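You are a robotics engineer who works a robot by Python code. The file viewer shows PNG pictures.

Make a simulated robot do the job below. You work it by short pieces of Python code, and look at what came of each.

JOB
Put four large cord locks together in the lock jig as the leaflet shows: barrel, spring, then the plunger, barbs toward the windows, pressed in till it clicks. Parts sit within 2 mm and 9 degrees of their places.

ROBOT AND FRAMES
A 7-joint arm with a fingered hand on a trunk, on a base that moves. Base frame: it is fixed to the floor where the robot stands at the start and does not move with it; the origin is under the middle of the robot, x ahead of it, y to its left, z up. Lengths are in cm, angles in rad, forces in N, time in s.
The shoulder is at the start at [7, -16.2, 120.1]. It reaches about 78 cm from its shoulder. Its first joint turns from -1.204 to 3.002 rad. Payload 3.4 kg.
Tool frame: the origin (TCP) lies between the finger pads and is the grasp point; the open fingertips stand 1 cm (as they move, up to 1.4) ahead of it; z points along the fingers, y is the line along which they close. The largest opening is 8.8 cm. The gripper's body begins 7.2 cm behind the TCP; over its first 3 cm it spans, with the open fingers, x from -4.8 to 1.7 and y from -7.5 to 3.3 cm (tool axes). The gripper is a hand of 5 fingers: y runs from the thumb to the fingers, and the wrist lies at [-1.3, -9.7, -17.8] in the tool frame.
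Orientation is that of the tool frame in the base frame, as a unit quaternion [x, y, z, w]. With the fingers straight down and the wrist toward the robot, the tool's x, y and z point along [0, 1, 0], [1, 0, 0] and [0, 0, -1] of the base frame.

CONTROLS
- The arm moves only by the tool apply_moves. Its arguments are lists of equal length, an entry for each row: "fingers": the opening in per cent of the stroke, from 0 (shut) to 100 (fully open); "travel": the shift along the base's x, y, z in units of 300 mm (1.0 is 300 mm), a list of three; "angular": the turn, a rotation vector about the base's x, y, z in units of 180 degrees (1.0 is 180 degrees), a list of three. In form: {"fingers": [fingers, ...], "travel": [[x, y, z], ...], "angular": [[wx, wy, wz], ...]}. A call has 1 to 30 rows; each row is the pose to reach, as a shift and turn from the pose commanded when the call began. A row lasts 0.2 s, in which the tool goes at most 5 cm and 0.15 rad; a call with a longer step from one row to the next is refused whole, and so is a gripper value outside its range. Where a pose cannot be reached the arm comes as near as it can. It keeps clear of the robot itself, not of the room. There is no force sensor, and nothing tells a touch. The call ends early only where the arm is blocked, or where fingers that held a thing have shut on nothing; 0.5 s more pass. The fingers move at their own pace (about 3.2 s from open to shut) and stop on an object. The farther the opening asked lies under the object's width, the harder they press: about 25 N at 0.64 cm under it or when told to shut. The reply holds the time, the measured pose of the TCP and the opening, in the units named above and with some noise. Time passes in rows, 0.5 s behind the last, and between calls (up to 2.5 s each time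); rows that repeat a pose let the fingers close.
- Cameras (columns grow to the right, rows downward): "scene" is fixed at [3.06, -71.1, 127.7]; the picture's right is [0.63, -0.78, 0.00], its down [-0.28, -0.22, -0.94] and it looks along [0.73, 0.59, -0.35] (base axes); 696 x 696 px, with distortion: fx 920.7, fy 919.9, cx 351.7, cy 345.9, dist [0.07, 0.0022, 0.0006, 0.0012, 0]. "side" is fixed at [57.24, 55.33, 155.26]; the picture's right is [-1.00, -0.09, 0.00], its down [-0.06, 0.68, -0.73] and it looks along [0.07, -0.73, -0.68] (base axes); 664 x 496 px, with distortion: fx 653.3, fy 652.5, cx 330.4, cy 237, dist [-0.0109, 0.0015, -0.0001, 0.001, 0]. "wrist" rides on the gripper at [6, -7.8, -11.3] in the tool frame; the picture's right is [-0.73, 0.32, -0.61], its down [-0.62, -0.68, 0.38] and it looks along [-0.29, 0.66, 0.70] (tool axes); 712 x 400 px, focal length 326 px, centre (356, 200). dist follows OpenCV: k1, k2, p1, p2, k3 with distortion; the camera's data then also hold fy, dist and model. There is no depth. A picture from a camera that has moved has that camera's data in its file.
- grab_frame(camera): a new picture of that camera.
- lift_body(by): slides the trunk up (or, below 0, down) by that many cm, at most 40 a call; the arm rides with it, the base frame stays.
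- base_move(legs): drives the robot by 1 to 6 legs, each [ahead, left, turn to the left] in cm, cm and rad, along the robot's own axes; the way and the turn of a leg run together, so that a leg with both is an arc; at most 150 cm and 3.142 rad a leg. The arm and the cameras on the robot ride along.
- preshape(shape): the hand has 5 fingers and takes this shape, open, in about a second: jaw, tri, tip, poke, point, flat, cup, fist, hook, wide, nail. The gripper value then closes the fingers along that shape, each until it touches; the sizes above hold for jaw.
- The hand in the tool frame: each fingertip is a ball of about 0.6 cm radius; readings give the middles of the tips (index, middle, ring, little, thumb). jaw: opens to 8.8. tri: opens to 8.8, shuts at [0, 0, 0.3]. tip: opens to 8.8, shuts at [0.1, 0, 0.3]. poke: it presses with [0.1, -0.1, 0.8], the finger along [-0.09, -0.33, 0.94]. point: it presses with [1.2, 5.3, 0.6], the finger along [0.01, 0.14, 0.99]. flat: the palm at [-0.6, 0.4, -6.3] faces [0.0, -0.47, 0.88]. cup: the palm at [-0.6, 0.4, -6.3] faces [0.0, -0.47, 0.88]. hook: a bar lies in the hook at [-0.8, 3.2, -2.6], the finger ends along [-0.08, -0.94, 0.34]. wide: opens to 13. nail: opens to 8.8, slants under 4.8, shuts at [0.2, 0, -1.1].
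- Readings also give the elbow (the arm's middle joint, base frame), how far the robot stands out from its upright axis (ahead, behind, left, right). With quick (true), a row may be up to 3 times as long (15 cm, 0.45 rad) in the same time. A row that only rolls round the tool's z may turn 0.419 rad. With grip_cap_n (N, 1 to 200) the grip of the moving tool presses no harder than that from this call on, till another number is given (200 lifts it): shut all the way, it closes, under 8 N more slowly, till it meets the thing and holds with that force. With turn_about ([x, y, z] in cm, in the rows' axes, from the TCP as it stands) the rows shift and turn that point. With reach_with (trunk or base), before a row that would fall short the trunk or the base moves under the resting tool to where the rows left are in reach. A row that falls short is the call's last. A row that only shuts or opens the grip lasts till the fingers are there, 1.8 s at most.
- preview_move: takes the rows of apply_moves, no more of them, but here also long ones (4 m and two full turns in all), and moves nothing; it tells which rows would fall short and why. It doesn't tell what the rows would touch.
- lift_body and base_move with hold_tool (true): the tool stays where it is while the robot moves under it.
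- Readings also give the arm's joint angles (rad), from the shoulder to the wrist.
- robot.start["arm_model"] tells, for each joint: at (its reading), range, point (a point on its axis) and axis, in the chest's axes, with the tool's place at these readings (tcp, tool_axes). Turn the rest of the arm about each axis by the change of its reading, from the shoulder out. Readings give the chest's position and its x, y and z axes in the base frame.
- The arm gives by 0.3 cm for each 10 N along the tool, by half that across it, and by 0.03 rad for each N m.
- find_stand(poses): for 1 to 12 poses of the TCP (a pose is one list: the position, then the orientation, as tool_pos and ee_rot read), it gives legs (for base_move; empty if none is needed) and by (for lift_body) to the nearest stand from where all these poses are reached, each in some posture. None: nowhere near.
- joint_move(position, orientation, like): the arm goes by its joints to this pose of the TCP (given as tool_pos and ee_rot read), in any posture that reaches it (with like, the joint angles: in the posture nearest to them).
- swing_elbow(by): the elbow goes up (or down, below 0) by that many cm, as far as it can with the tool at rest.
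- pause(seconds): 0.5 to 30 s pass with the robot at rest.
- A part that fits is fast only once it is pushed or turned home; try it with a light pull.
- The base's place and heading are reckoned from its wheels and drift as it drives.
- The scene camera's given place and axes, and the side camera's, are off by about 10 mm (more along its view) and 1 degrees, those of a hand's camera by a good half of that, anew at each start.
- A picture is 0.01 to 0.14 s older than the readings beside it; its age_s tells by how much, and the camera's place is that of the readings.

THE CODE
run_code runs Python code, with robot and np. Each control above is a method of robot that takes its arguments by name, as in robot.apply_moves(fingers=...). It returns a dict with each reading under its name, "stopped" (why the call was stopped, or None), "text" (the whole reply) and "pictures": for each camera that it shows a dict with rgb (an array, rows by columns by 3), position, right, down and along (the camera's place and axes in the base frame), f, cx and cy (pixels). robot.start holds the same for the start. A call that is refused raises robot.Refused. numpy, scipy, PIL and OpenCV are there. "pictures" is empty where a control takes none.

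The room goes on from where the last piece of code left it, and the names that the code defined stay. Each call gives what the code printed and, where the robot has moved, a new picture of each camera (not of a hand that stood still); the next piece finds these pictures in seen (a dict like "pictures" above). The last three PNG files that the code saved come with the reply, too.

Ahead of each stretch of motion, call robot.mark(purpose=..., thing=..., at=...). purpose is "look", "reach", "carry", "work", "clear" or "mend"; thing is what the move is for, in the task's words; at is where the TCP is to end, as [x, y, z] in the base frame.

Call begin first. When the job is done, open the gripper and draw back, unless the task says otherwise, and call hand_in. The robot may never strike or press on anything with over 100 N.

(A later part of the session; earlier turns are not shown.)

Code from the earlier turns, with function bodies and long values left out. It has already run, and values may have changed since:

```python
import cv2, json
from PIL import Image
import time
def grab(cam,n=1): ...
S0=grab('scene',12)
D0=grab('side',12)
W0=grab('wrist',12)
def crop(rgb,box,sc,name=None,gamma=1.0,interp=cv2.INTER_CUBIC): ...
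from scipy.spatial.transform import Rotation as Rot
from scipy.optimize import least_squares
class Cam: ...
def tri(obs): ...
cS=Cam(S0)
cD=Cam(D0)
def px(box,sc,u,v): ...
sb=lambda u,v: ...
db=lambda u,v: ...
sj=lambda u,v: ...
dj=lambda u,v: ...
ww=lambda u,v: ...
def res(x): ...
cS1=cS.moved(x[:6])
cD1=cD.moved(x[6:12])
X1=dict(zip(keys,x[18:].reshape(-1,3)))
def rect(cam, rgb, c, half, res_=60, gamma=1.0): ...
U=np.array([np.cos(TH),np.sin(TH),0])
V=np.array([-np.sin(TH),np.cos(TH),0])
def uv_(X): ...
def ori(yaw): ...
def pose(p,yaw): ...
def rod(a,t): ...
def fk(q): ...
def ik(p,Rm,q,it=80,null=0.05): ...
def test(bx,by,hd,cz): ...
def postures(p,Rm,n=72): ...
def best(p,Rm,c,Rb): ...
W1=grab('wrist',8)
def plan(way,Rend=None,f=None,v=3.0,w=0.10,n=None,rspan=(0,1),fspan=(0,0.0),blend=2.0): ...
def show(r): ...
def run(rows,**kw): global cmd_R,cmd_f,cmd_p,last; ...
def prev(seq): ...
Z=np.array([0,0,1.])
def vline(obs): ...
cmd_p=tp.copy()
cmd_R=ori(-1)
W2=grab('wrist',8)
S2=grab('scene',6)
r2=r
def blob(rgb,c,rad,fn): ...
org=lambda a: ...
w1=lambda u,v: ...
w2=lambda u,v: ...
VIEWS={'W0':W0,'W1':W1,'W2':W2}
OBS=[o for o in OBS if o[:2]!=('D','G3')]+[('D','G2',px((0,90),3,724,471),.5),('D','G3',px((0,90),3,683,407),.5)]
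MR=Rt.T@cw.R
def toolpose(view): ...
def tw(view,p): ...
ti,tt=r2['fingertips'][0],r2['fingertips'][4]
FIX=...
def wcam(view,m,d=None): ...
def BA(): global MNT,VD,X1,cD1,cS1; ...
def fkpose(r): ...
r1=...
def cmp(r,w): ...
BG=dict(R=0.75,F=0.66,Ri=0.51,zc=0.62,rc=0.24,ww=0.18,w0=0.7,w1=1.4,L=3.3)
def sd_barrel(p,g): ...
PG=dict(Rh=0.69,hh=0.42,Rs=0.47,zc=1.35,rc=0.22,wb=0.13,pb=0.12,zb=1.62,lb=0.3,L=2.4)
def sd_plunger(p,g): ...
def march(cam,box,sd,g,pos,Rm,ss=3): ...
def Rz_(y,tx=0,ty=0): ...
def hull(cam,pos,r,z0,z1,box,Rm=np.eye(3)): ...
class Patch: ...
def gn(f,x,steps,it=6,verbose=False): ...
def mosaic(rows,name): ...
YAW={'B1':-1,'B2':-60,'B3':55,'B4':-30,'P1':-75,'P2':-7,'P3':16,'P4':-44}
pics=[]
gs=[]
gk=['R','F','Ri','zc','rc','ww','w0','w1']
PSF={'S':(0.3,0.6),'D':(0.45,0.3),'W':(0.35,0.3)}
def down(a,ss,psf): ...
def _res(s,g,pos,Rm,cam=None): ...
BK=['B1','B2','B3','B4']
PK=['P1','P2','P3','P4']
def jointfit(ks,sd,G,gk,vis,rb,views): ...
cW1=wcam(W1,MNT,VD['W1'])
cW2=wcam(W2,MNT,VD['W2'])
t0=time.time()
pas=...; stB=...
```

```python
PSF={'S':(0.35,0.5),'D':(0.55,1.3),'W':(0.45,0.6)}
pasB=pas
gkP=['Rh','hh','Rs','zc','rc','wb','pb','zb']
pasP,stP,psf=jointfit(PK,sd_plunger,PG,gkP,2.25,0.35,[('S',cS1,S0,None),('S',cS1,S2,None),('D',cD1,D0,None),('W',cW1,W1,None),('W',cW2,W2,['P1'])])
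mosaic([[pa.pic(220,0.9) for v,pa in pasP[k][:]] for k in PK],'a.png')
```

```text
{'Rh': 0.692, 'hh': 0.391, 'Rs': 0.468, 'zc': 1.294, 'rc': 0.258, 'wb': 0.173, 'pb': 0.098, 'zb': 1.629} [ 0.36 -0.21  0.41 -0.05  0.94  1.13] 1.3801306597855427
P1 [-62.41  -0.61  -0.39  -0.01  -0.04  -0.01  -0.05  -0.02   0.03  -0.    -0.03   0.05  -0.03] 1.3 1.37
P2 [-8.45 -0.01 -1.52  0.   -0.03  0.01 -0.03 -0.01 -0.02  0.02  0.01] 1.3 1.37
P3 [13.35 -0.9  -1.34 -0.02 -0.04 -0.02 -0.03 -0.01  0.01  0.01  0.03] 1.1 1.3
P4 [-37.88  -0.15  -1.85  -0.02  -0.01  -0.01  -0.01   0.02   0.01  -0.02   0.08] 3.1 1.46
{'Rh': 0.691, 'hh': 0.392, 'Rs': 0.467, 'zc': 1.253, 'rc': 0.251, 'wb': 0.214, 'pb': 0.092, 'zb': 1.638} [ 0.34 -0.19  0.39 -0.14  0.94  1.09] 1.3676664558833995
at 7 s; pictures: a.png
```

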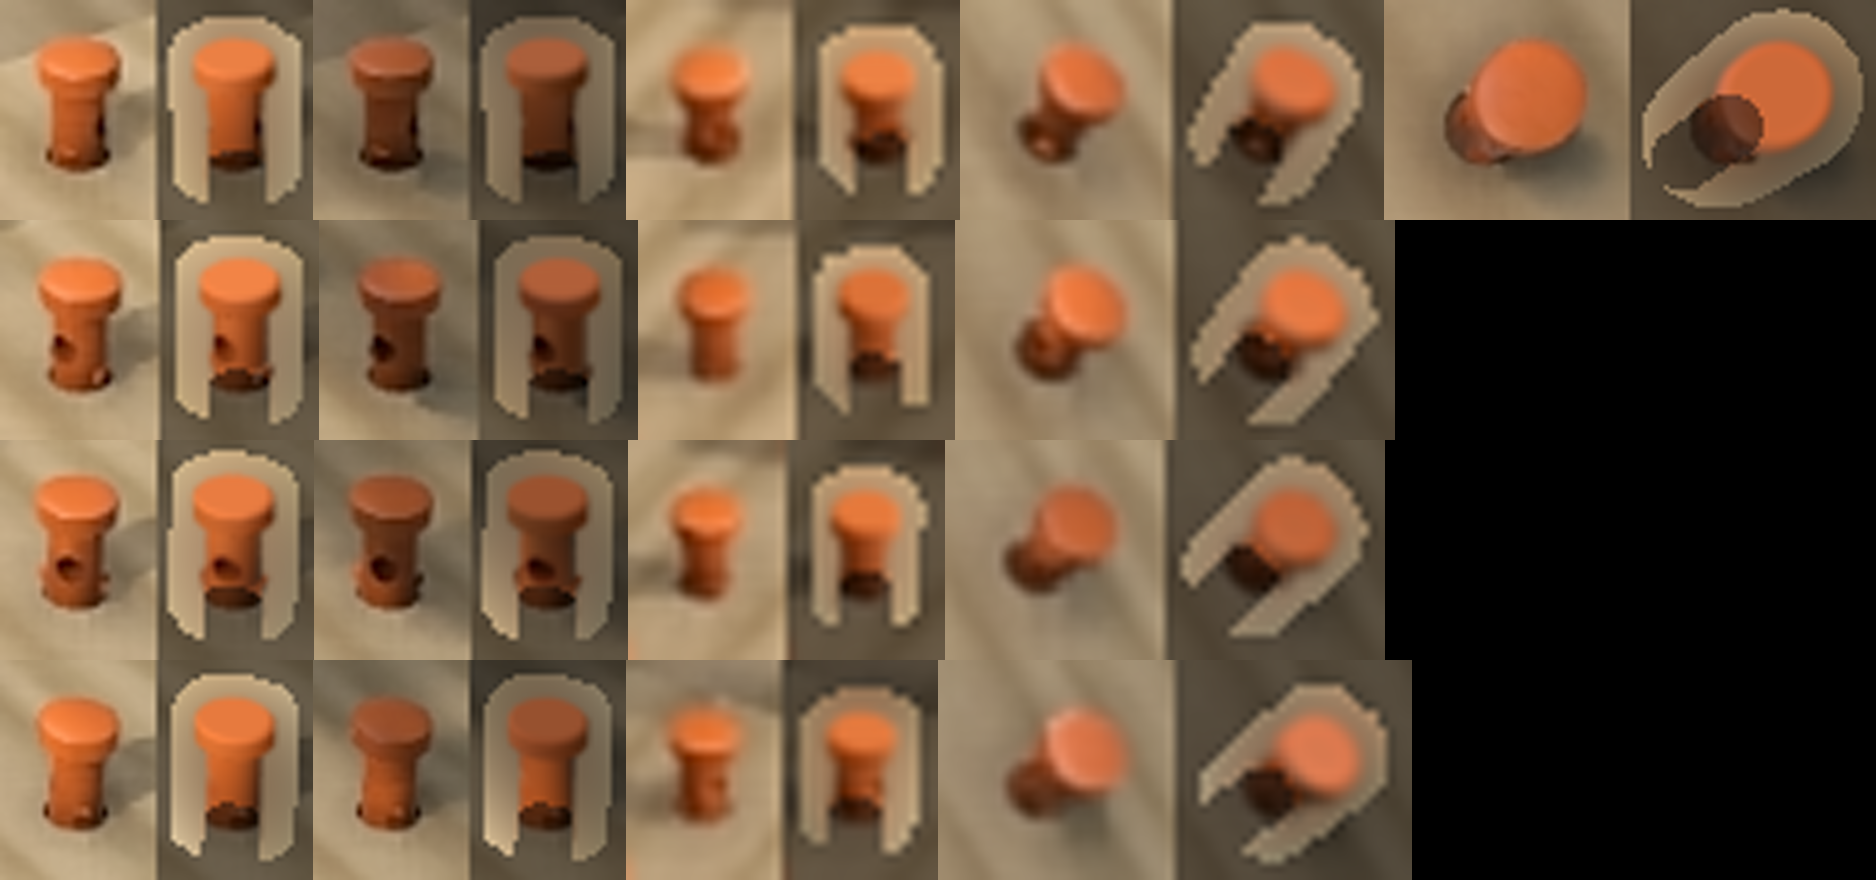

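```python
def setobs(v,k,uv,sg):
    global OBS
    OBS=[o for o in OBS if o[:2]!=(v,k)]+[(v,k,np.array(uv),sg)]
for pp,st in [(pasB,stB),(pasP,stP)]:
    for k in pp:
        for i,(v,pa) in enumerate(pp[k]):
            if i!=1: setobs(['S','S','D','W1','W2'][i],k,pa.cam.proj(X1[k]+pa.cam.R[:,:2]@st[k][3+2*i:5+2*i]),0.2)
import inspect
PRI={}
def BA(quiet=False):
    global cS1,cD1,MNT,X1,VD,BAx
    ks=sorted({o[1] for o in OBS}); vs=list(VIEWS); n0=21+6*len(vs)
    base={v:Cam(VIEWS[v]) for v in vs}
    def cams(x):
        C={'S':cS.moved(x[:6]),'D':cD.moved(x[6:12])}; T={}
        for i,v in enumerate(vs):
            C[v]=wcam(VIEWS[v],x[12:21],x[21+6*i:27+6*i]); T[v]=cam2tool(C[v],x[12:21])
        return C,T
    C,_=cams(np.zeros(n0)); Xi=np.array([X1[k] if k in X1 else tri([(C[o[0]],o[2]) for o in OBS if o[1]==k])[0] for k in ks])
    grp={v:([ks.index(o[1]) for o in OBS if o[0]==v],np.array([o[2] for o in OBS if o[0]==v]),np.array([o[3] for o in OBS if o[0]==v])) for v in C}
    grp={v:g for v,g in grp.items() if len(g[0])}
    def res(x):
        C,T=cams(x); XA=x[n0:].reshape(-1,3); X=dict(zip(ks,XA)); r=[]
        for v,(ii,uv,sg) in grp.items(): r.append(((C[v].proj(XA[ii])-uv)/sg[:,None]).ravel())
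        for v,w,p,uv,sg in FIX: r.append((C[v].proj(T[w][0]+T[w][1]@p)-uv)/sg)
        for g in ['P','B','K','HJ']:
            z=np.array([X[k][2] for k in ks if k[0] in g]); r.append((z-z.mean())/0.02)
        r+=[x[:3]/.8,x[3:6]/.015,x[6:9]/.8,x[9:12]/.015,x[12:15]/.45,x[15:18]/.008,x[18:19]/.002,(x[19:21]+.25)/.4]
        for i,v in enumerate(vs):
            r.append(x[21+6*i:27+6*i]/(np.array([.4,.4,.06,.002,.002,.005]) if v=='W0' else np.array([.06,.06,.06,.0015,.0015,.0015])))
            if v in PRI: r+=[(T[v][0]-PRI[v]['tool_pos'])/.06,Rot.from_matrix(T[v][1]@Rot.from_quat(PRI[v]['ee_rot']).as_matrix().T).as_rotvec()/.002]
        return np.concatenate(r)
    o=least_squares(res,np.r_[np.zeros(n0),Xi.ravel()],x_scale='jac')
    o=least_squares(res,o.x,loss='soft_l1',f_scale=2,x_scale='jac',max_nfev=15); x=BAx=o.x
    C,T=cams(x); cS1,cD1=C['S'],C['D']; MNT=x[12:21]; X1.update(dict(zip(ks,x[n0:].reshape(-1,3)))); VD=dict(zip(vs,x[21:n0].reshape(-1,6)))
    sd=np.sqrt(np.diag(np.linalg.inv(o.jac.T@o.jac)))
    print('cost',o.cost,len(o.fun)-len(x)); print(x[:12].round(3)); print('mnt',MNT.round(4),sd[12:18].round(4)); print(x[21:n0].reshape(-1,6).round(3))
    for v,k,uv,sg in OBS:
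        e=C[v].proj(X1[k])-uv
        if np.abs(e).max()>2.2*sg: print('res',v,k,e.round(2))
    for v,w,p,uv,sg in FIX: print('fix',v,w,p,(C[v].proj(T[w][0]+T[w][1]@p)-uv).round(2))
    for i,k in enumerate(ks):
        if k[0] in 'BPH' or k=='K1': print(k,X1[k].round(2),sd[n0+3*i:n0+3*i+3].round(2))
MP=np.array([5.97,-7.78,-11.32]); MR=Rot.from_rotvec([0.0014,-0.0016,-0.0004]).as_matrix()@MR
def cam2tool(c,m=None):
    m=MNT if m is None else m; Rc=c.R@Rot.from_rotvec(-m[3:6]).as_matrix(); R=Rc@MR.T; return c.C-Rc@m[:3]-R@MP,R
ti=np.array(ti); tt=np.array(tt)
FIX=[('D','W2',ti,px((250,110),8,137,516),.8),('D','W2',tt,px((250,110),8,623,550),.8),('S','W1',tt,px((265,240),6,932-800,597),2.),('S','W1',ti,px((265,240),6,1523-800,337),2.),('W2','W2',ti,w2(1015,428),1.)]
BA()
robot.mark(purpose='reach',thing='first barrel',at=(X1['B1']-0.4*Z).round(1).tolist())
r3=run(plan([X1['B1']+4*Z-[1.5,0,0],X1['B1']+1.8*Z],ori(YAW['B1']),30,v=1.6))
W3=grab('wrist',8); S3=grab('scene',6); D3=grab('side',6)
```

```text
cost 33.65576623637397 139
[ 0.13  -0.669  0.16   0.011  0.02  -0.007  0.878  0.147  0.406  0.001  0.012  0.009]
mnt [ 0.6347  0.3595 -0.2295  0.0013  0.0145  0.001   0.0008 -0.3627 -0.214 ] [0.0696 0.0741 0.12   0.0029 0.0028 0.0029]
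[[ 0.433  0.04   0.009 -0.    -0.     0.   ]
 [ 0.02  -0.004  0.001 -0.    -0.    -0.   ]
 [-0.035  0.006 -0.013  0.     0.    -0.   ]]
fix D W2 [0.03 4.8  0.24] [1.1  0.57]
fix D W2 [-0.03 -4.96  0.02] [-0.21 -0.26]
fix S W1 [-0.03 -4.96  0.02] [ 1.82 -2.94]
fix S W1 [0.03 4.8  0.24] [0.02 1.3 ]
fix W2 W2 [0.03 4.8  0.24] [ 0.01 -0.07]
B1 [ 79.28 -28.85  84.04] [0.12 0.09 0.11]
B2 [ 77.45 -33.51  84.04] [0.12 0.09 0.12]
B3 [ 75.62 -38.14  84.04] [0.12 0.09 0.12]
B4 [ 73.78 -42.8   84.02] [0.12 0.09 0.11]
H1 [68.35  3.35 82.29] [0.16 0.14 0.12]
H2 [66.58 -1.11 82.31] [0.15 0.13 0.12]
H3 [64.83 -5.57 82.3 ] [0.14 0.11 0.12]
H4 [ 63.04 -10.05  82.3 ] [0.13 0.1  0.12]
K1 [ 68.47 -20.91  81.39] [0.11 0.09 0.12]
P1 [ 69.97 -25.2   83.26] [0.11 0.08 0.11]
P2 [ 68.11 -29.86  83.26] [0.1  0.08 0.11]
P3 [ 66.27 -34.51  83.26] [0.1  0.08 0.11]
P4 [ 64.42 -39.16  83.26] [0.11 0.08 0.11]
t 9.4 stop None pos [79.18, -28.86, 85.77] err [-0.1  -0.01 -0.07] rerr [0.16 0.   0.06] gap 2.56 tips [0.01, 1.91, 0.39] [-0.02, -2.04, 0.36] 
   q [0.756, 0.784, -0.757, 1.342, 0.817, -0.976, 0.318] elbow uv [ 54.5 -17.8 104.5] chest [19.57, -0.3, 120.1]
at 9 s; pictures: scene, wrist, side
```

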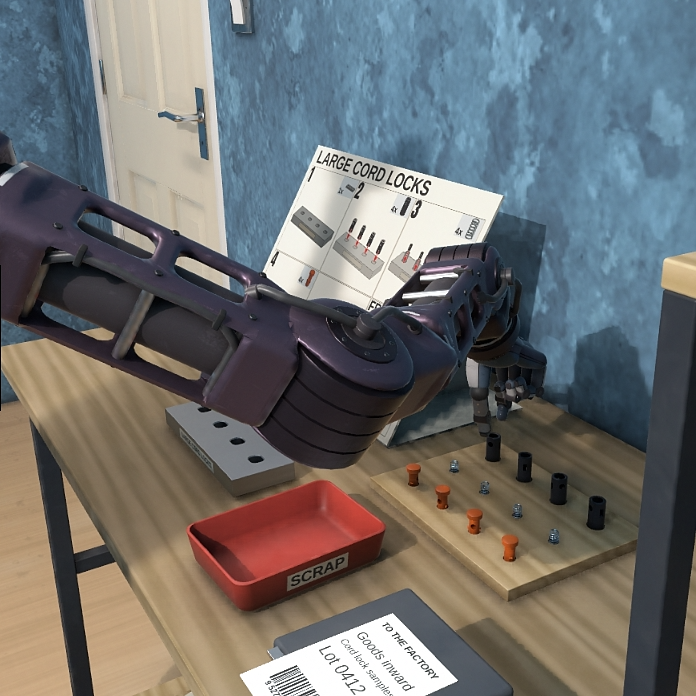

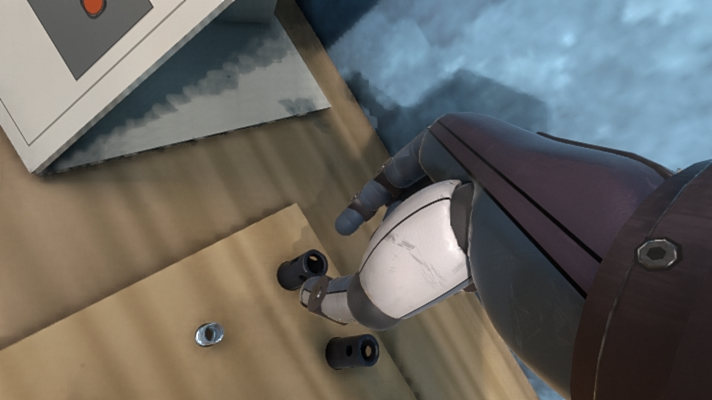

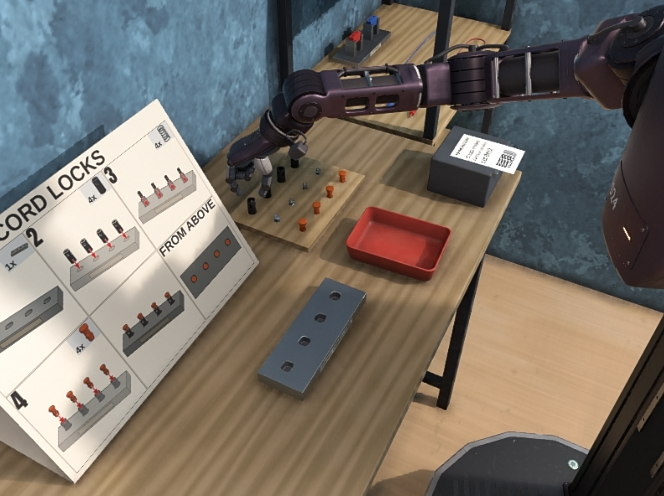

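```python
def view(cam,rgb,X,half,size=480,balls=(),circ=(),gamma=0.55,ptsl=()):
    uv=cam.proj(X); h=int(np.ceil(half*cam.fx/((X-cam.C)@cam.R[:,2]))); b=[int(round(uv[0]))-h,int(round(uv[1]))-h]; b+=[b[0]+2*h,b[1]+2*h]; sc=size/(2*h)
    big=np.pad(np.asarray(rgb,np.float32),((200,200),(200,200),(0,0)))
    a=np.ascontiguousarray(crop(big,[c+200 for c in b],sc,None,gamma)); T=lambda P:(((cam.proj(P)-b[:2]+.5)*sc-.5)*16).astype(np.int32)
    t=np.linspace(0,2*np.pi,40)
    def dots(P,col):
        for p in T(P): cv2.circle(a,tuple(int(c) for c in p),16,col,-1,cv2.LINE_AA,4)
    for c,r in balls:
        d=c-cam.C; d/=np.linalg.norm(d); e1=np.cross(d,[0,0,1]); e1/=np.linalg.norm(e1); e2=np.cross(d,e1); dots(c+r*(np.outer(np.cos(t),e1)+np.outer(np.sin(t),e2)),(0,255,0))
    for c,r in circ: dots(c+r*np.c_[np.cos(t),np.sin(t),0*t],(255,255,0))
    if len(ptsl): dots(np.array(ptsl),(255,0,0))
    return a
def tips(r,T): return [T[0]+T[1]@np.array(r['fingertips'][i]) for i in (0,4)]
c3=wcam(W3,MNT); T3=cam2tool(c3); print(T3[0],cmd_p)
bl=[(p,0.6) for p in tips(r3,T3)]
cams=[(cS1,S3),(cD1,D3),(c3,W3)]
mosaic([[view(c,im['rgb'],X1['B1']+.5*Z,3.6,540) for c,im in cams],[view(c,im['rgb'],X1['B1']+.5*Z,3.6,540,bl,[(X1['B1'],.53)]) for c,im in cams]],'a.png')
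```

```text
[ 79.25210259 -29.0749322   85.84341045] [ 79.2761243  -28.84658434  85.83914891]
at 9 s; pictures: a.png
```

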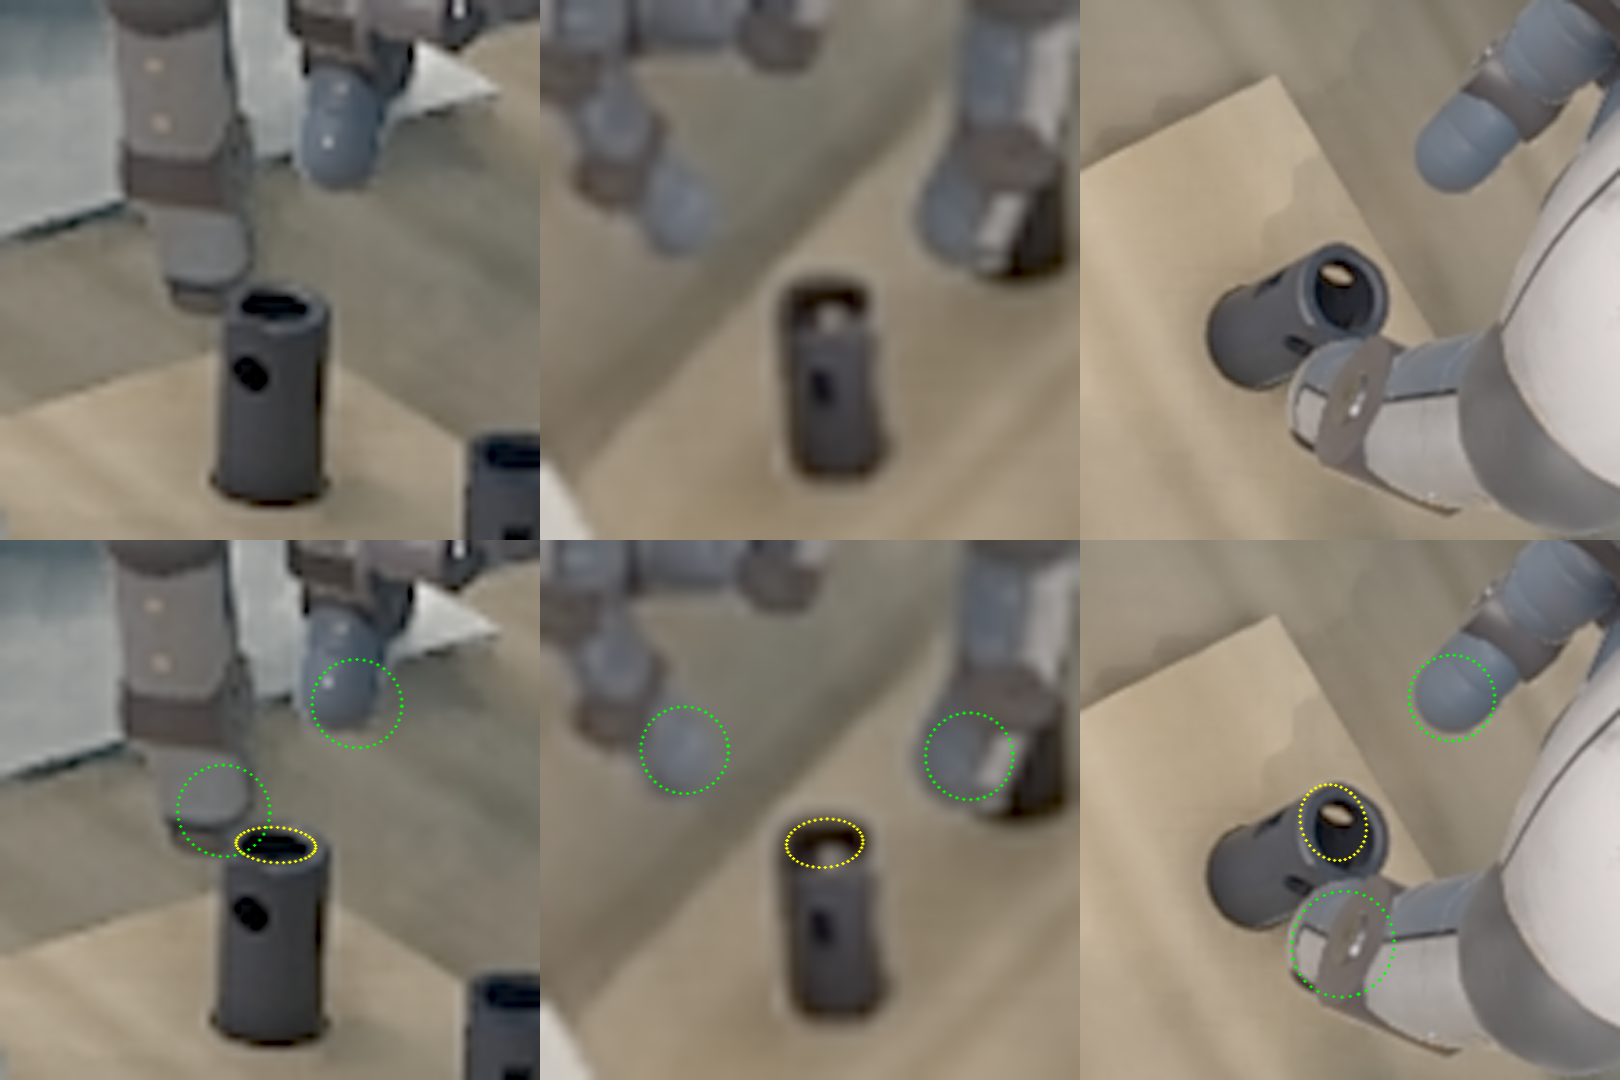

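```python
from scipy.ndimage import map_coordinates
def ballfit(cam,rgb,X,r,a0,a1,fixr=False,ch=(.6,.5,-.1),span=2.5):
    uv=cam.proj(X); k=cam.fx/((X-cam.C)@cam.R[:,2]); rp=r*k; g=np.asarray(rgb,float)@np.array(ch)
    for rep in range(3):
        P=[]
        for a in np.radians(np.linspace(a0,a1,30)):
            d=np.array([np.cos(a),np.sin(a)]); s=np.linspace(rp-span,rp+span,51); q=uv+s[:,None]*d; v=np.abs(np.gradient(map_coordinates(g,q[:,::-1].T,order=3))); P.append(q[v.argmax()])
        P=np.array(P); o=least_squares(lambda x:np.r_[np.linalg.norm(P-x[:2],axis=1)-x[2],(x[2]-r*k)*(30 if fixr else .3)],np.r_[uv,rp],loss='soft_l1',f_scale=.3); uv=o.x[:2]; rp=o.x[2]; span=1.3
    return uv,rp/k,np.abs(o.fun).mean()
T=(np.array(r3['tool_pos']),Rot.from_quat(r3['ee_rot']).as_matrix()); a,b=tips(r3,T)
fi=[ballfit(cS1,S3['rgb'],a,.53,0,200),ballfit(cD1,D3['rgb'],a,.53,-50,160),ballfit(c3,W3['rgb'],tips(r3,T3)[0],.53,50,220),ballfit(cD1,D3['rgb'],b,.72,80,230)]
print(fi)
ti3,tt3=np.array(r3['fingertips'][0]),np.array(r3['fingertips'][4])
FIX=FIX[:5]+[('S','W3',ti3,fi[0][0],.35),('D','W3',ti3,fi[1][0],.35),('W3','W3',ti3,fi[2][0],.4),('D','W3',tt3,fi[3][0],.6)]
def fitpart(k,cam,rgb,v='W',occ=None,yaw=False,ss=3,pos=None):
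    sd,G,vis,rb=(sd_barrel,BG,2.6,.75) if k[0]=='B' else (sd_plunger,PG,2.25,.35); pos=X1[k] if pos is None else pos
    for rep in range(2):
        pa=Patch(cam,rgb,sd,G,pos,vis,rbase=rb,ss=ss,sig=PSF[v],occ=occ)
        x,s,e=gn(lambda x:pa.res(G,pos+cam.R[:,:2]@x[:2],Rz_(x[2] if yaw else YAW[k])),[0,0]+[YAW[k]]*yaw,[.03,.03]+[3]*yaw,it=8); pos=pos+cam.R[:,:2]@x[:2]
    return cam.proj(pos),(x[2] if yaw else None),e,pa
def ballmask(cam,shape,balls):
    m=np.zeros(shape[:2],np.uint8)
    for X,r in balls: uv=cam.proj(X); cv2.circle(m,(int(uv[0]*16),int(uv[1]*16)),int(16*r*cam.fx/((X-cam.C)@cam.R[:,2])),1,-1,8,4)
    return m>0
occ=ballmask(c3,W3['rgb'].shape,[(tips(r3,T3)[1],.82),(tips(r3,T3)[1]+.8*Z,.9)]); pics=[]
for k in ['B1','B2']:
    uv,y,e,pa=fitpart(k,c3,W3['rgb'],occ=occ,yaw=True); print(k,uv,y,e); setobs('W3',k,uv,.25); pics.append(pa.pic(400))
VIEWS['W3']=W3; PRI={'W1':r1,'W2':r2,'W3':r3}
mosaic([pics],'a.png'); crop(W3['rgb'],(10,50,350,230),4,'b.png',.6)
```

```text
[(array([501.38060095, 415.32714466]), np.float64(0.5553107340891701), np.float64(0.2869974727726018)), (array([238.55993882, 193.04951322]), np.float64(0.4390564099519801), np.float64(0.20912548687653737)), (array([345.4037066 , 224.31051536]), np.float64(0.5608226131326046), np.float64(0.07331279810520905)), (array([262.80288943, 191.94948902]), np.float64(0.8264891400534413), np.float64(0.1692711311389707))]
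B1 [315.61825595 263.00640638] 2.2138972595931303 1.058595685188328
B2 [368.48987925 349.49260554] -61.285855863356495 1.072891271217625
at 9 s; pictures: a.png, b.png
```

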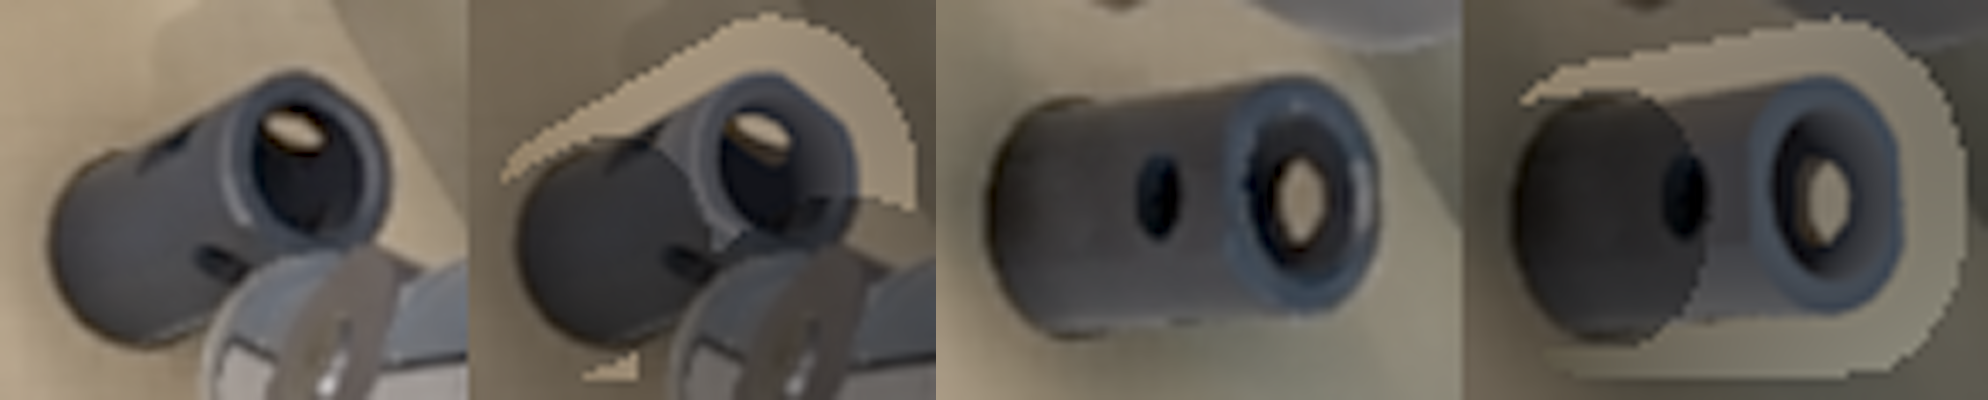

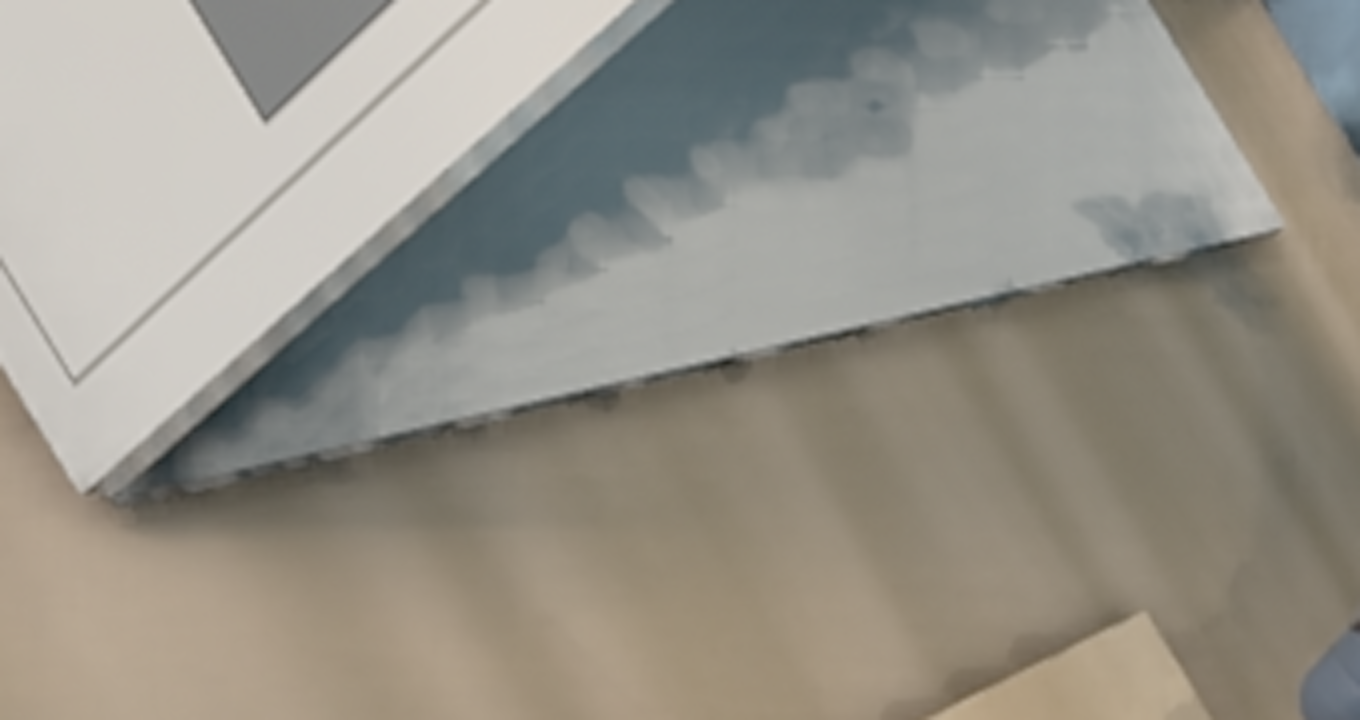

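```python
BG.update(ci=0.09,Ri=0.5,co=0.04)
def sd_barrel(p,g):
    a,b,z=p[:,0],p[:,1],p[:,2]; r=np.hypot(a,b)
    side=np.maximum(r-g['R'],np.abs(a)-g['F'])
    return np.stack([side,z,np.maximum(-z-g['L'],(side-z-g['L']+0.06)*.707),(side+z+g['co'])*.707,np.minimum(g['Ri']-r,z+g['L']-0.2),g['rc']-np.hypot(b,z+g['zc']),-np.maximum(np.abs(a)-g['ww'],np.maximum(z+g['w0'],-z-g['w1'])),(g['Ri']+g['ci']-r+z)*.707])
YCC=np.array([[.299,.587,.114],[-.169,-.331,.5],[.5,-.419,-.081]])
def _res(s,g,pos,Rm,cam=None):
    idn,N,Pp=march(cam or s.cam,s.box,s.sd,g,pos,Rm,s.ss); F=[]
    if s.sd is sd_barrel:
        m=idn==0; F+=[m,m*N[...,0],m*N[...,1],m*Pp[...,2],(idn==1)|(idn==3)|(idn==7),(idn==3)*.2,idn==4,(idn==4)*np.maximum(Pp[...,2],-.7),(idn==7)*.3,(idn==7)*N[...,0]*.3,(idn==7)*N[...,1]*.3,idn==2]
        m=(idn==5)|(idn==6); F[0]=F[0]+m*.5; F[1]=F[1]+.5*m*N[...,0]; F[2]=F[2]+.5*m*N[...,1]; F+=[m*.3,m*N[...,2]*.3]
    elif s.sd is sd_plunger:
        m=idn==0; F+=[m,m*N[...,0],m*N[...,1],m*N[...,2],m*N[...,2]**2*.3]; m=(idn==1)|(idn==2); F+=[m,m*N[...,0],m*N[...,1],m*np.maximum(N[...,2],0),m*Pp[...,2],m*N[...,0]*N[...,1]*.2,m*N[...,0]**2*.2,idn==3,(idn==3)*N[...,2],(idn==3)*np.abs(Pp[...,0]),(idn==2)*.3]
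    else: F=s.feat(idn,N,Pp)
    F=[down(f,s.ss,s.sig) for f in F]; b=down(idn<0,s.ss,s.sig); F+=[b*p for p in s.poly]
    A=np.stack(F,-1).astype(np.float32); A2=np.stack([cv2.GaussianBlur(A[...,i],(0,0),.9) for i in range(A.shape[-1])],-1); Y=s.img@YCC.T; out=[]
    for B,y in [(A,Y[...,:1]),(A2,Y[...,1:])]:
        Am=B[s.m].astype(float); out.append(B@np.linalg.solve(Am.T@Am+3e-3*np.eye(B.shape[-1]),Am.T@y[s.m]))
    out=np.concatenate(out,-1); s.syn=out@np.linalg.inv(YCC).T
    return ((out-Y)[s.m]/[5,7,7]).ravel()
Patch.res=_res
ps=[Patch(c3,W3['rgb'],sd_barrel,BG,X1[k],2.6,rbase=.75,ss=3,sig=PSF['W'],occ=occ) for k in ['B1','B2']]
p0=[c3.onz([o[2] for o in OBS if o[:2]==('W3',k)][0],X1[k][2]) for k in ['B1','B2']]; gk2=['R','F','Ri','zc','rc','ci']
def f(x):
    g=dict(BG); g.update(zip(gk2,x[6:])); return np.concatenate([pa.res(g,p0[i]+c3.R[:,:2]@x[3*i:3*i+2],Rz_(x[3*i+2])) for i,pa in enumerate(ps)])
x,s,e=gn(f,[0,0,3,0,0,-61]+[BG[a] for a in gk2],[.02,.02,2]*2+[.02]*6,it=8); print(x.round(3),e); BG.update(zip(gk2,x[6:]))
for i,k in enumerate(['B1','B2']): setobs('W3',k,c3.proj(p0[i]+c3.R[:,:2]@x[3*i:3*i+2]),.25)
w3=lambda u,v:px((10,50),4,u,v)
for k,a in dict(G=(75,383),G2=(266,122),F=(1285,229),K2=(1145,609)).items(): setobs('W3',k,w3(*a),.4)
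for v,c,im,ks in [('S',cS1,S0,BK+PK),('D',cD1,D0,BK+PK),('W1',wcam(W1,MNT,VD['W1']),W1,BK+PK),('W2',wcam(W2,MNT,VD['W2']),W2,['B1','B4','P1'])]:
    for k in ks: setobs(v,k,fitpart(k,c,im['rgb'],v[0],ss=4)[0],.2)
BA()
c3=wcam(W3,MNT,VD['W3']); T3=cam2tool(c3); print('tool',T3[0],'cmd',cmd_p,'read',r3['tool_pos'],np.degrees(Rot.from_matrix(T3[1]@cmd_R.as_matrix().T).as_rotvec()))
print('B1 in tool',T3[1].T@(X1['B1']-T3[0]))
```

```text
[  0.001  -0.      3.005   0.001  -0.001 -61.424   0.732   0.681   0.509   0.755   0.318   0.046] 0.9574538977160554
cost 42.761384120920425 177
[ 0.125 -0.69   0.297  0.01   0.022 -0.009  0.787 -0.024  0.301  0.002  0.011  0.009]
mnt [ 0.6151  0.3936 -0.1266  0.0001  0.0144  0.0012  0.0002 -0.3753 -0.236 ] [0.0384 0.0405 0.0601 0.0023 0.0021 0.0025]
[[ 0.399  0.041  0.019 -0.    -0.001 -0.   ]
 [-0.007 -0.044  0.021  0.001  0.    -0.001]
 [-0.056 -0.037 -0.031 -0.001  0.001 -0.   ]
 [-0.042  0.137 -0.046  0.001 -0.     0.002]]
fix D W2 [0.03 4.8  0.24] [0.82 0.33]
fix D W2 [-0.03 -4.96  0.02] [-0.41 -0.58]
fix S W1 [-0.03 -4.96  0.02] [ 1.1  -2.93]
fix S W1 [0.03 4.8  0.24] [-0.71  0.98]
fix W2 W2 [0.03 4.8  0.24] [ 0.44 -1.16]
fix S W3 [0.01 1.91 0.39] [0.13 0.12]
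fix D W3 [0.01 1.91 0.39] [ 0.23 -0.66]
fix W3 W3 [0.01 1.91 0.39] [-0.2   0.09]
fix D W3 [-0.02 -2.04  0.36] [-0.77  0.89]
B1 [ 79.23 -28.96  83.94] [0.05 0.05 0.05]
B2 [ 77.4  -33.61  83.94] [0.05 0.05 0.05]
B3 [ 75.55 -38.26  83.93] [0.06 0.05 0.05]
B4 [ 73.74 -42.9   83.92] [0.06 0.05 0.05]
H1 [68.31  3.24 82.21] [0.11 0.1  0.08]
H2 [66.55 -1.21 82.23] [0.1  0.09 0.08]
H3 [64.8  -5.67 82.22] [0.09 0.08 0.07]
H4 [ 63.01 -10.14  82.22] [0.08 0.07 0.07]
K1 [ 68.45 -21.02  81.26] [0.06 0.05 0.07]
P1 [ 69.92 -25.3   83.18] [0.05 0.04 0.05]
P2 [ 68.09 -29.96  83.18] [0.05 0.05 0.05]
P3 [ 66.25 -34.61  83.18] [0.06 0.05 0.05]
P4 [ 64.4  -39.26  83.18] [0.06 0.05 0.05]
tool [ 79.22099535 -28.91546727  85.7954217 ] cmd [ 79.2761243  -28.84658434  85.83914891] read [79.18, -28.86, 85.77] [0.13870649 0.10991841 0.02612047]
B1 in tool [-0.04854522  0.00992207  1.85612515]
at 9 s; pictures: none, as the robot has not moved
```

```python
OFF=cmd_p-T3[0]; print(OFF)
robot.mark(purpose='reach',thing='first barrel',at=(X1['B1']-0.37*Z).round(1).tolist())
def cat(rows,f,n=1):
    for i in range(n): rows['fingers'].append(float(f)); rows['travel'].append(rows['travel'][-1]); rows['angular'].append(rows['angular'][-1])
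    return rows
r4=run(cat(plan([X1['B1']-0.37*Z+OFF],None,24,v=0.8),0),grip_cap_n=8)
W4=grab('wrist',6); S4=grab('scene',6); D4=grab('side',6)
def rT(r): return np.array(r['tool_pos']),Rot.from_quat(r['ee_rot']).as_matrix()
def tool2cam(T,m=None):
    m=MNT if m is None else m; c=Cam(W0); c.R=T[1]@MR; c.C=T[0]+T[1]@MP+c.R@m[:3]; c.R=c.R@Rot.from_rotvec(m[3:6]).as_matrix(); c.fx=c.fy=c.fx*(1+m[6]); c.cx+=m[7]; c.cy+=m[8]; return c
def look(S,D,W,X,T=None,half=3.2,name='a.png',**kw):
    T=T or (cmd_p-OFF,cmd_R.as_matrix()); cams=[(cS1,S),(cD1,D),(tool2cam(T),W)]
    rows=[[view(c,im['rgb'],X,half,540) for c,im in cams]]
    if kw: rows.append([view(c,im['rgb'],X,half,540,**kw) for c,im in cams])
    mosaic(rows,name)
look(S4,D4,W4,X1['B1']-.7*Z,circ=[(X1['B1'],.53)],balls=list(zip(tips(r4,(cmd_p-OFF,cmd_R.as_matrix())),[.55,.75])))
```

```text
[0.05512895 0.06888293 0.0437272 ]
t 12.1 stop None pos [79.2, -28.86, 83.5] err [-0.09  0.03 -0.11] rerr [0.16 0.   0.06] gap 1.17 tips [0.08, 0.94, 0.37] [0.02, -1.1, 0.17] 
   q [0.731, 0.759, -0.763, 1.288, 0.805, -0.92, 0.298] elbow uv [ 54.3 -17.2 103.7] chest [19.57, -0.29, 120.1]
at 12 s; pictures: scene, wrist, side, a.png
```

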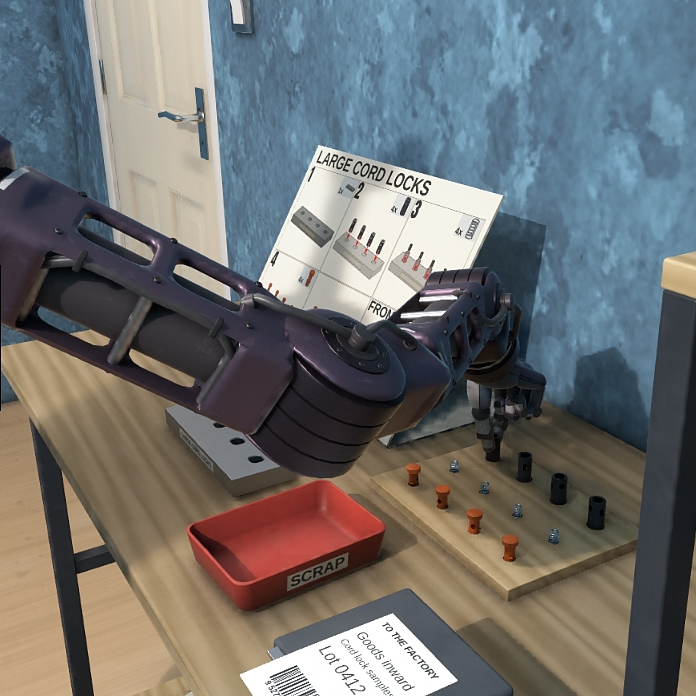

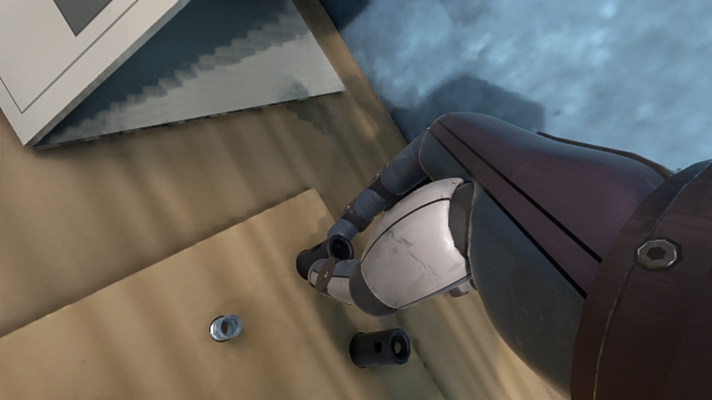

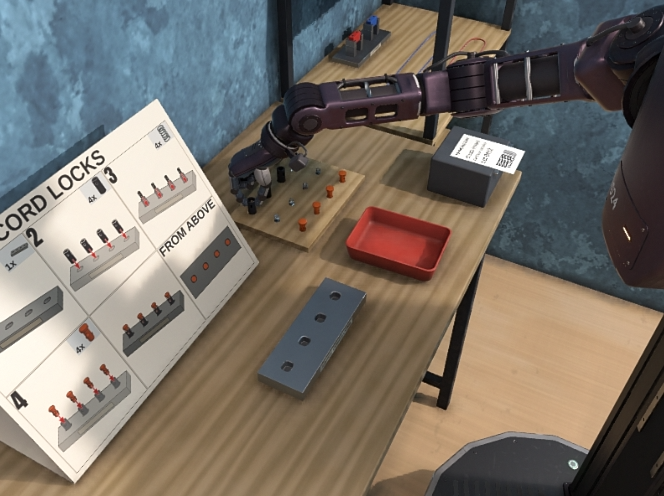

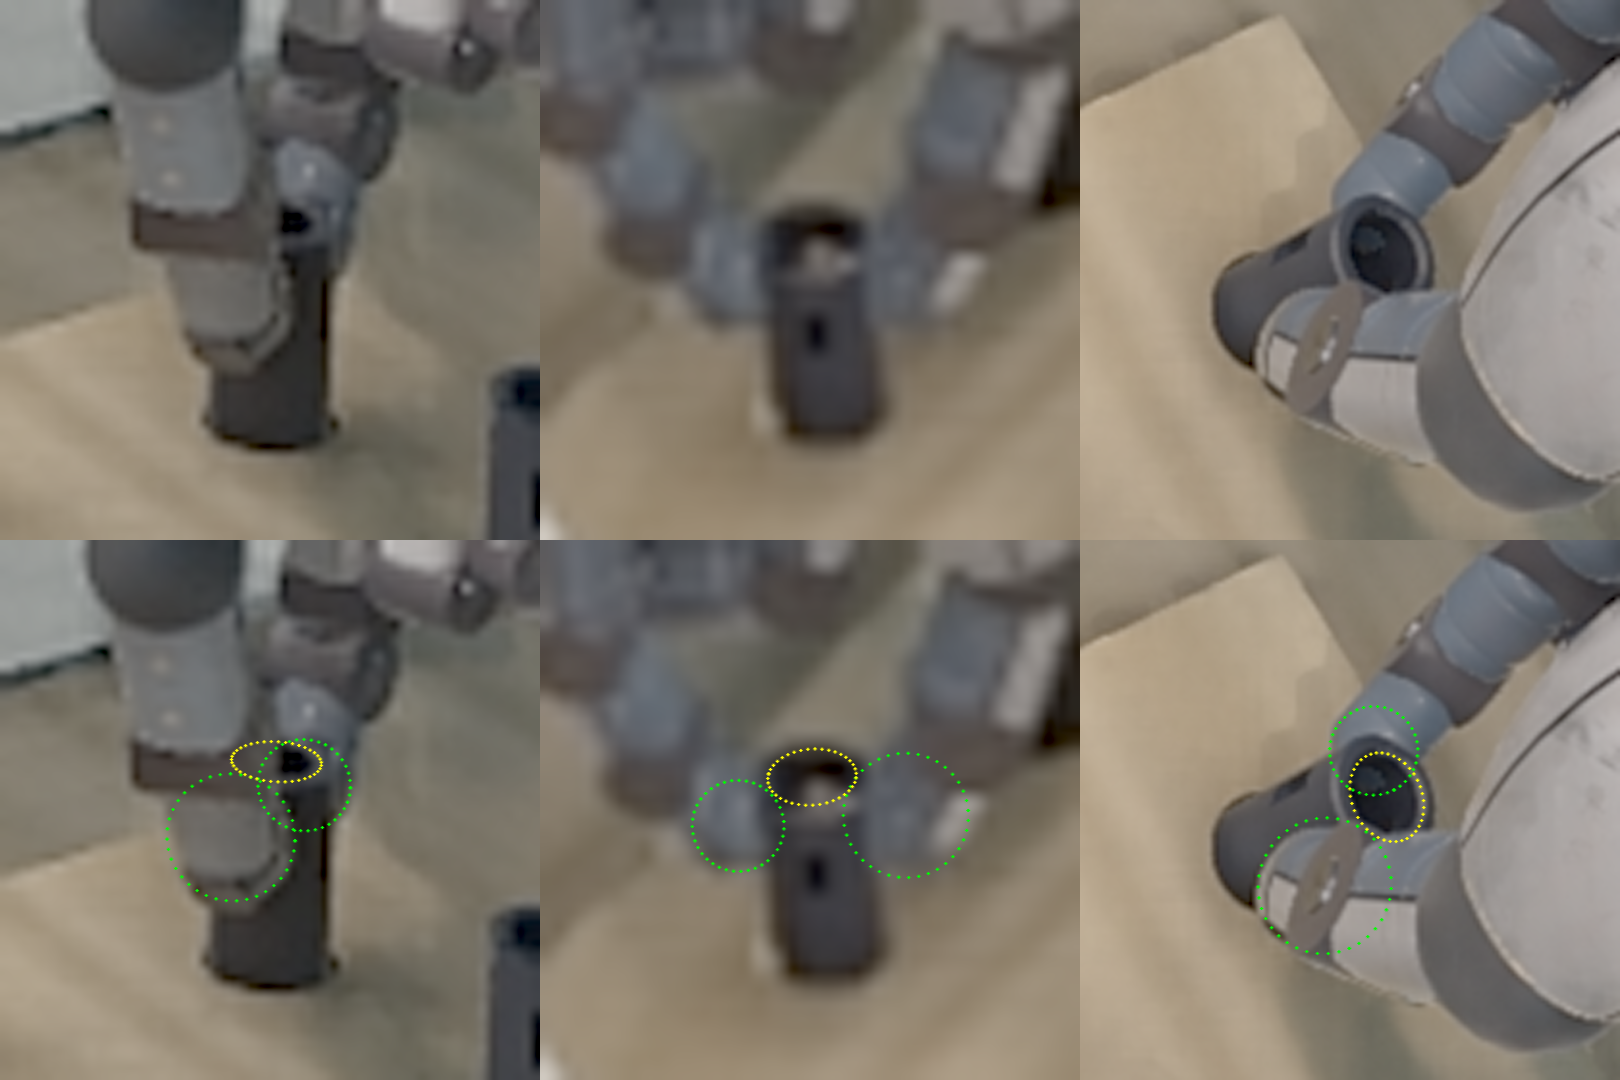

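```python
d=X1['H1']-X1['H4']; JY=np.degrees(np.arctan2(d[1],d[0]))-90; print(JY)
def P(u,v,z): return u*U+v*V+z*Z
def xyz(p,z): return np.array([p[0],p[1],z])
tgt=xyz(X1['H1']+OFF,86.3)
rows=plan([xyz(cmd_p,89.5),P(71,8,90),xyz(tgt,89.5),tgt],ori(JY),None,v=3.0,rspan=(0.1,0.85),blend=3)
# gentle start out of the board
rows={k:[rows[k][0] if k=='fingers' else ([0,0,0.4/30] if k=='travel' else [0,0,0])]+rows[k] for k in rows}
print(len(rows['fingers']),np.round(np.array(rows['travel'][:5])*30,2)); print(robot.preview_move(**rows)['text'])
robot.mark(purpose='carry',thing='first barrel',at=xyz(tgt,84.3).round(1).tolist())
r5=run(rows)
W5=grab('wrist',6); S5=grab('scene',6); D5=grab('side',6)
look(S5,D5,W5,X1['H1']+2*Z,circ=[(X1['H1'],.8),(cmd_p-OFF+.4*Z,.53)],half=3.6)
```

```text
-21.611455842008525
22 [[ 0.    0.    0.4 ]
 [ 0.    0.    0.79]
 [ 0.    0.    1.92]
 [-0.02  0.02  3.36]
 [-0.43  0.43  4.99]]
every row is in reach
fingertips at the last pose, as now bent (base frame): [[69.3, 3.0, 86.0], [67.8, 2.8, 90.8], [67.0, 1.6, 91.4], [66.6, 0.8, 91.8], [67.3, 3.7, 86.1]]
t 17.0 stop None pos [68.4, 3.26, 86.37] err [ 0.03 -0.05  0.07] rerr [0.09 0.06 0.01] gap 1.09 tips [0.08, 0.94, 0.37] [0.05, -1.08, 0.21] 
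   q [1.614, 0.052, -2.206, 1.695, 0.939, -1.304, 2.292] elbow uv [ 59.    6.9 119.6] chest [19.52, -0.2, 119.99]
at 17 s; pictures: scene, wrist, side, a.png
```

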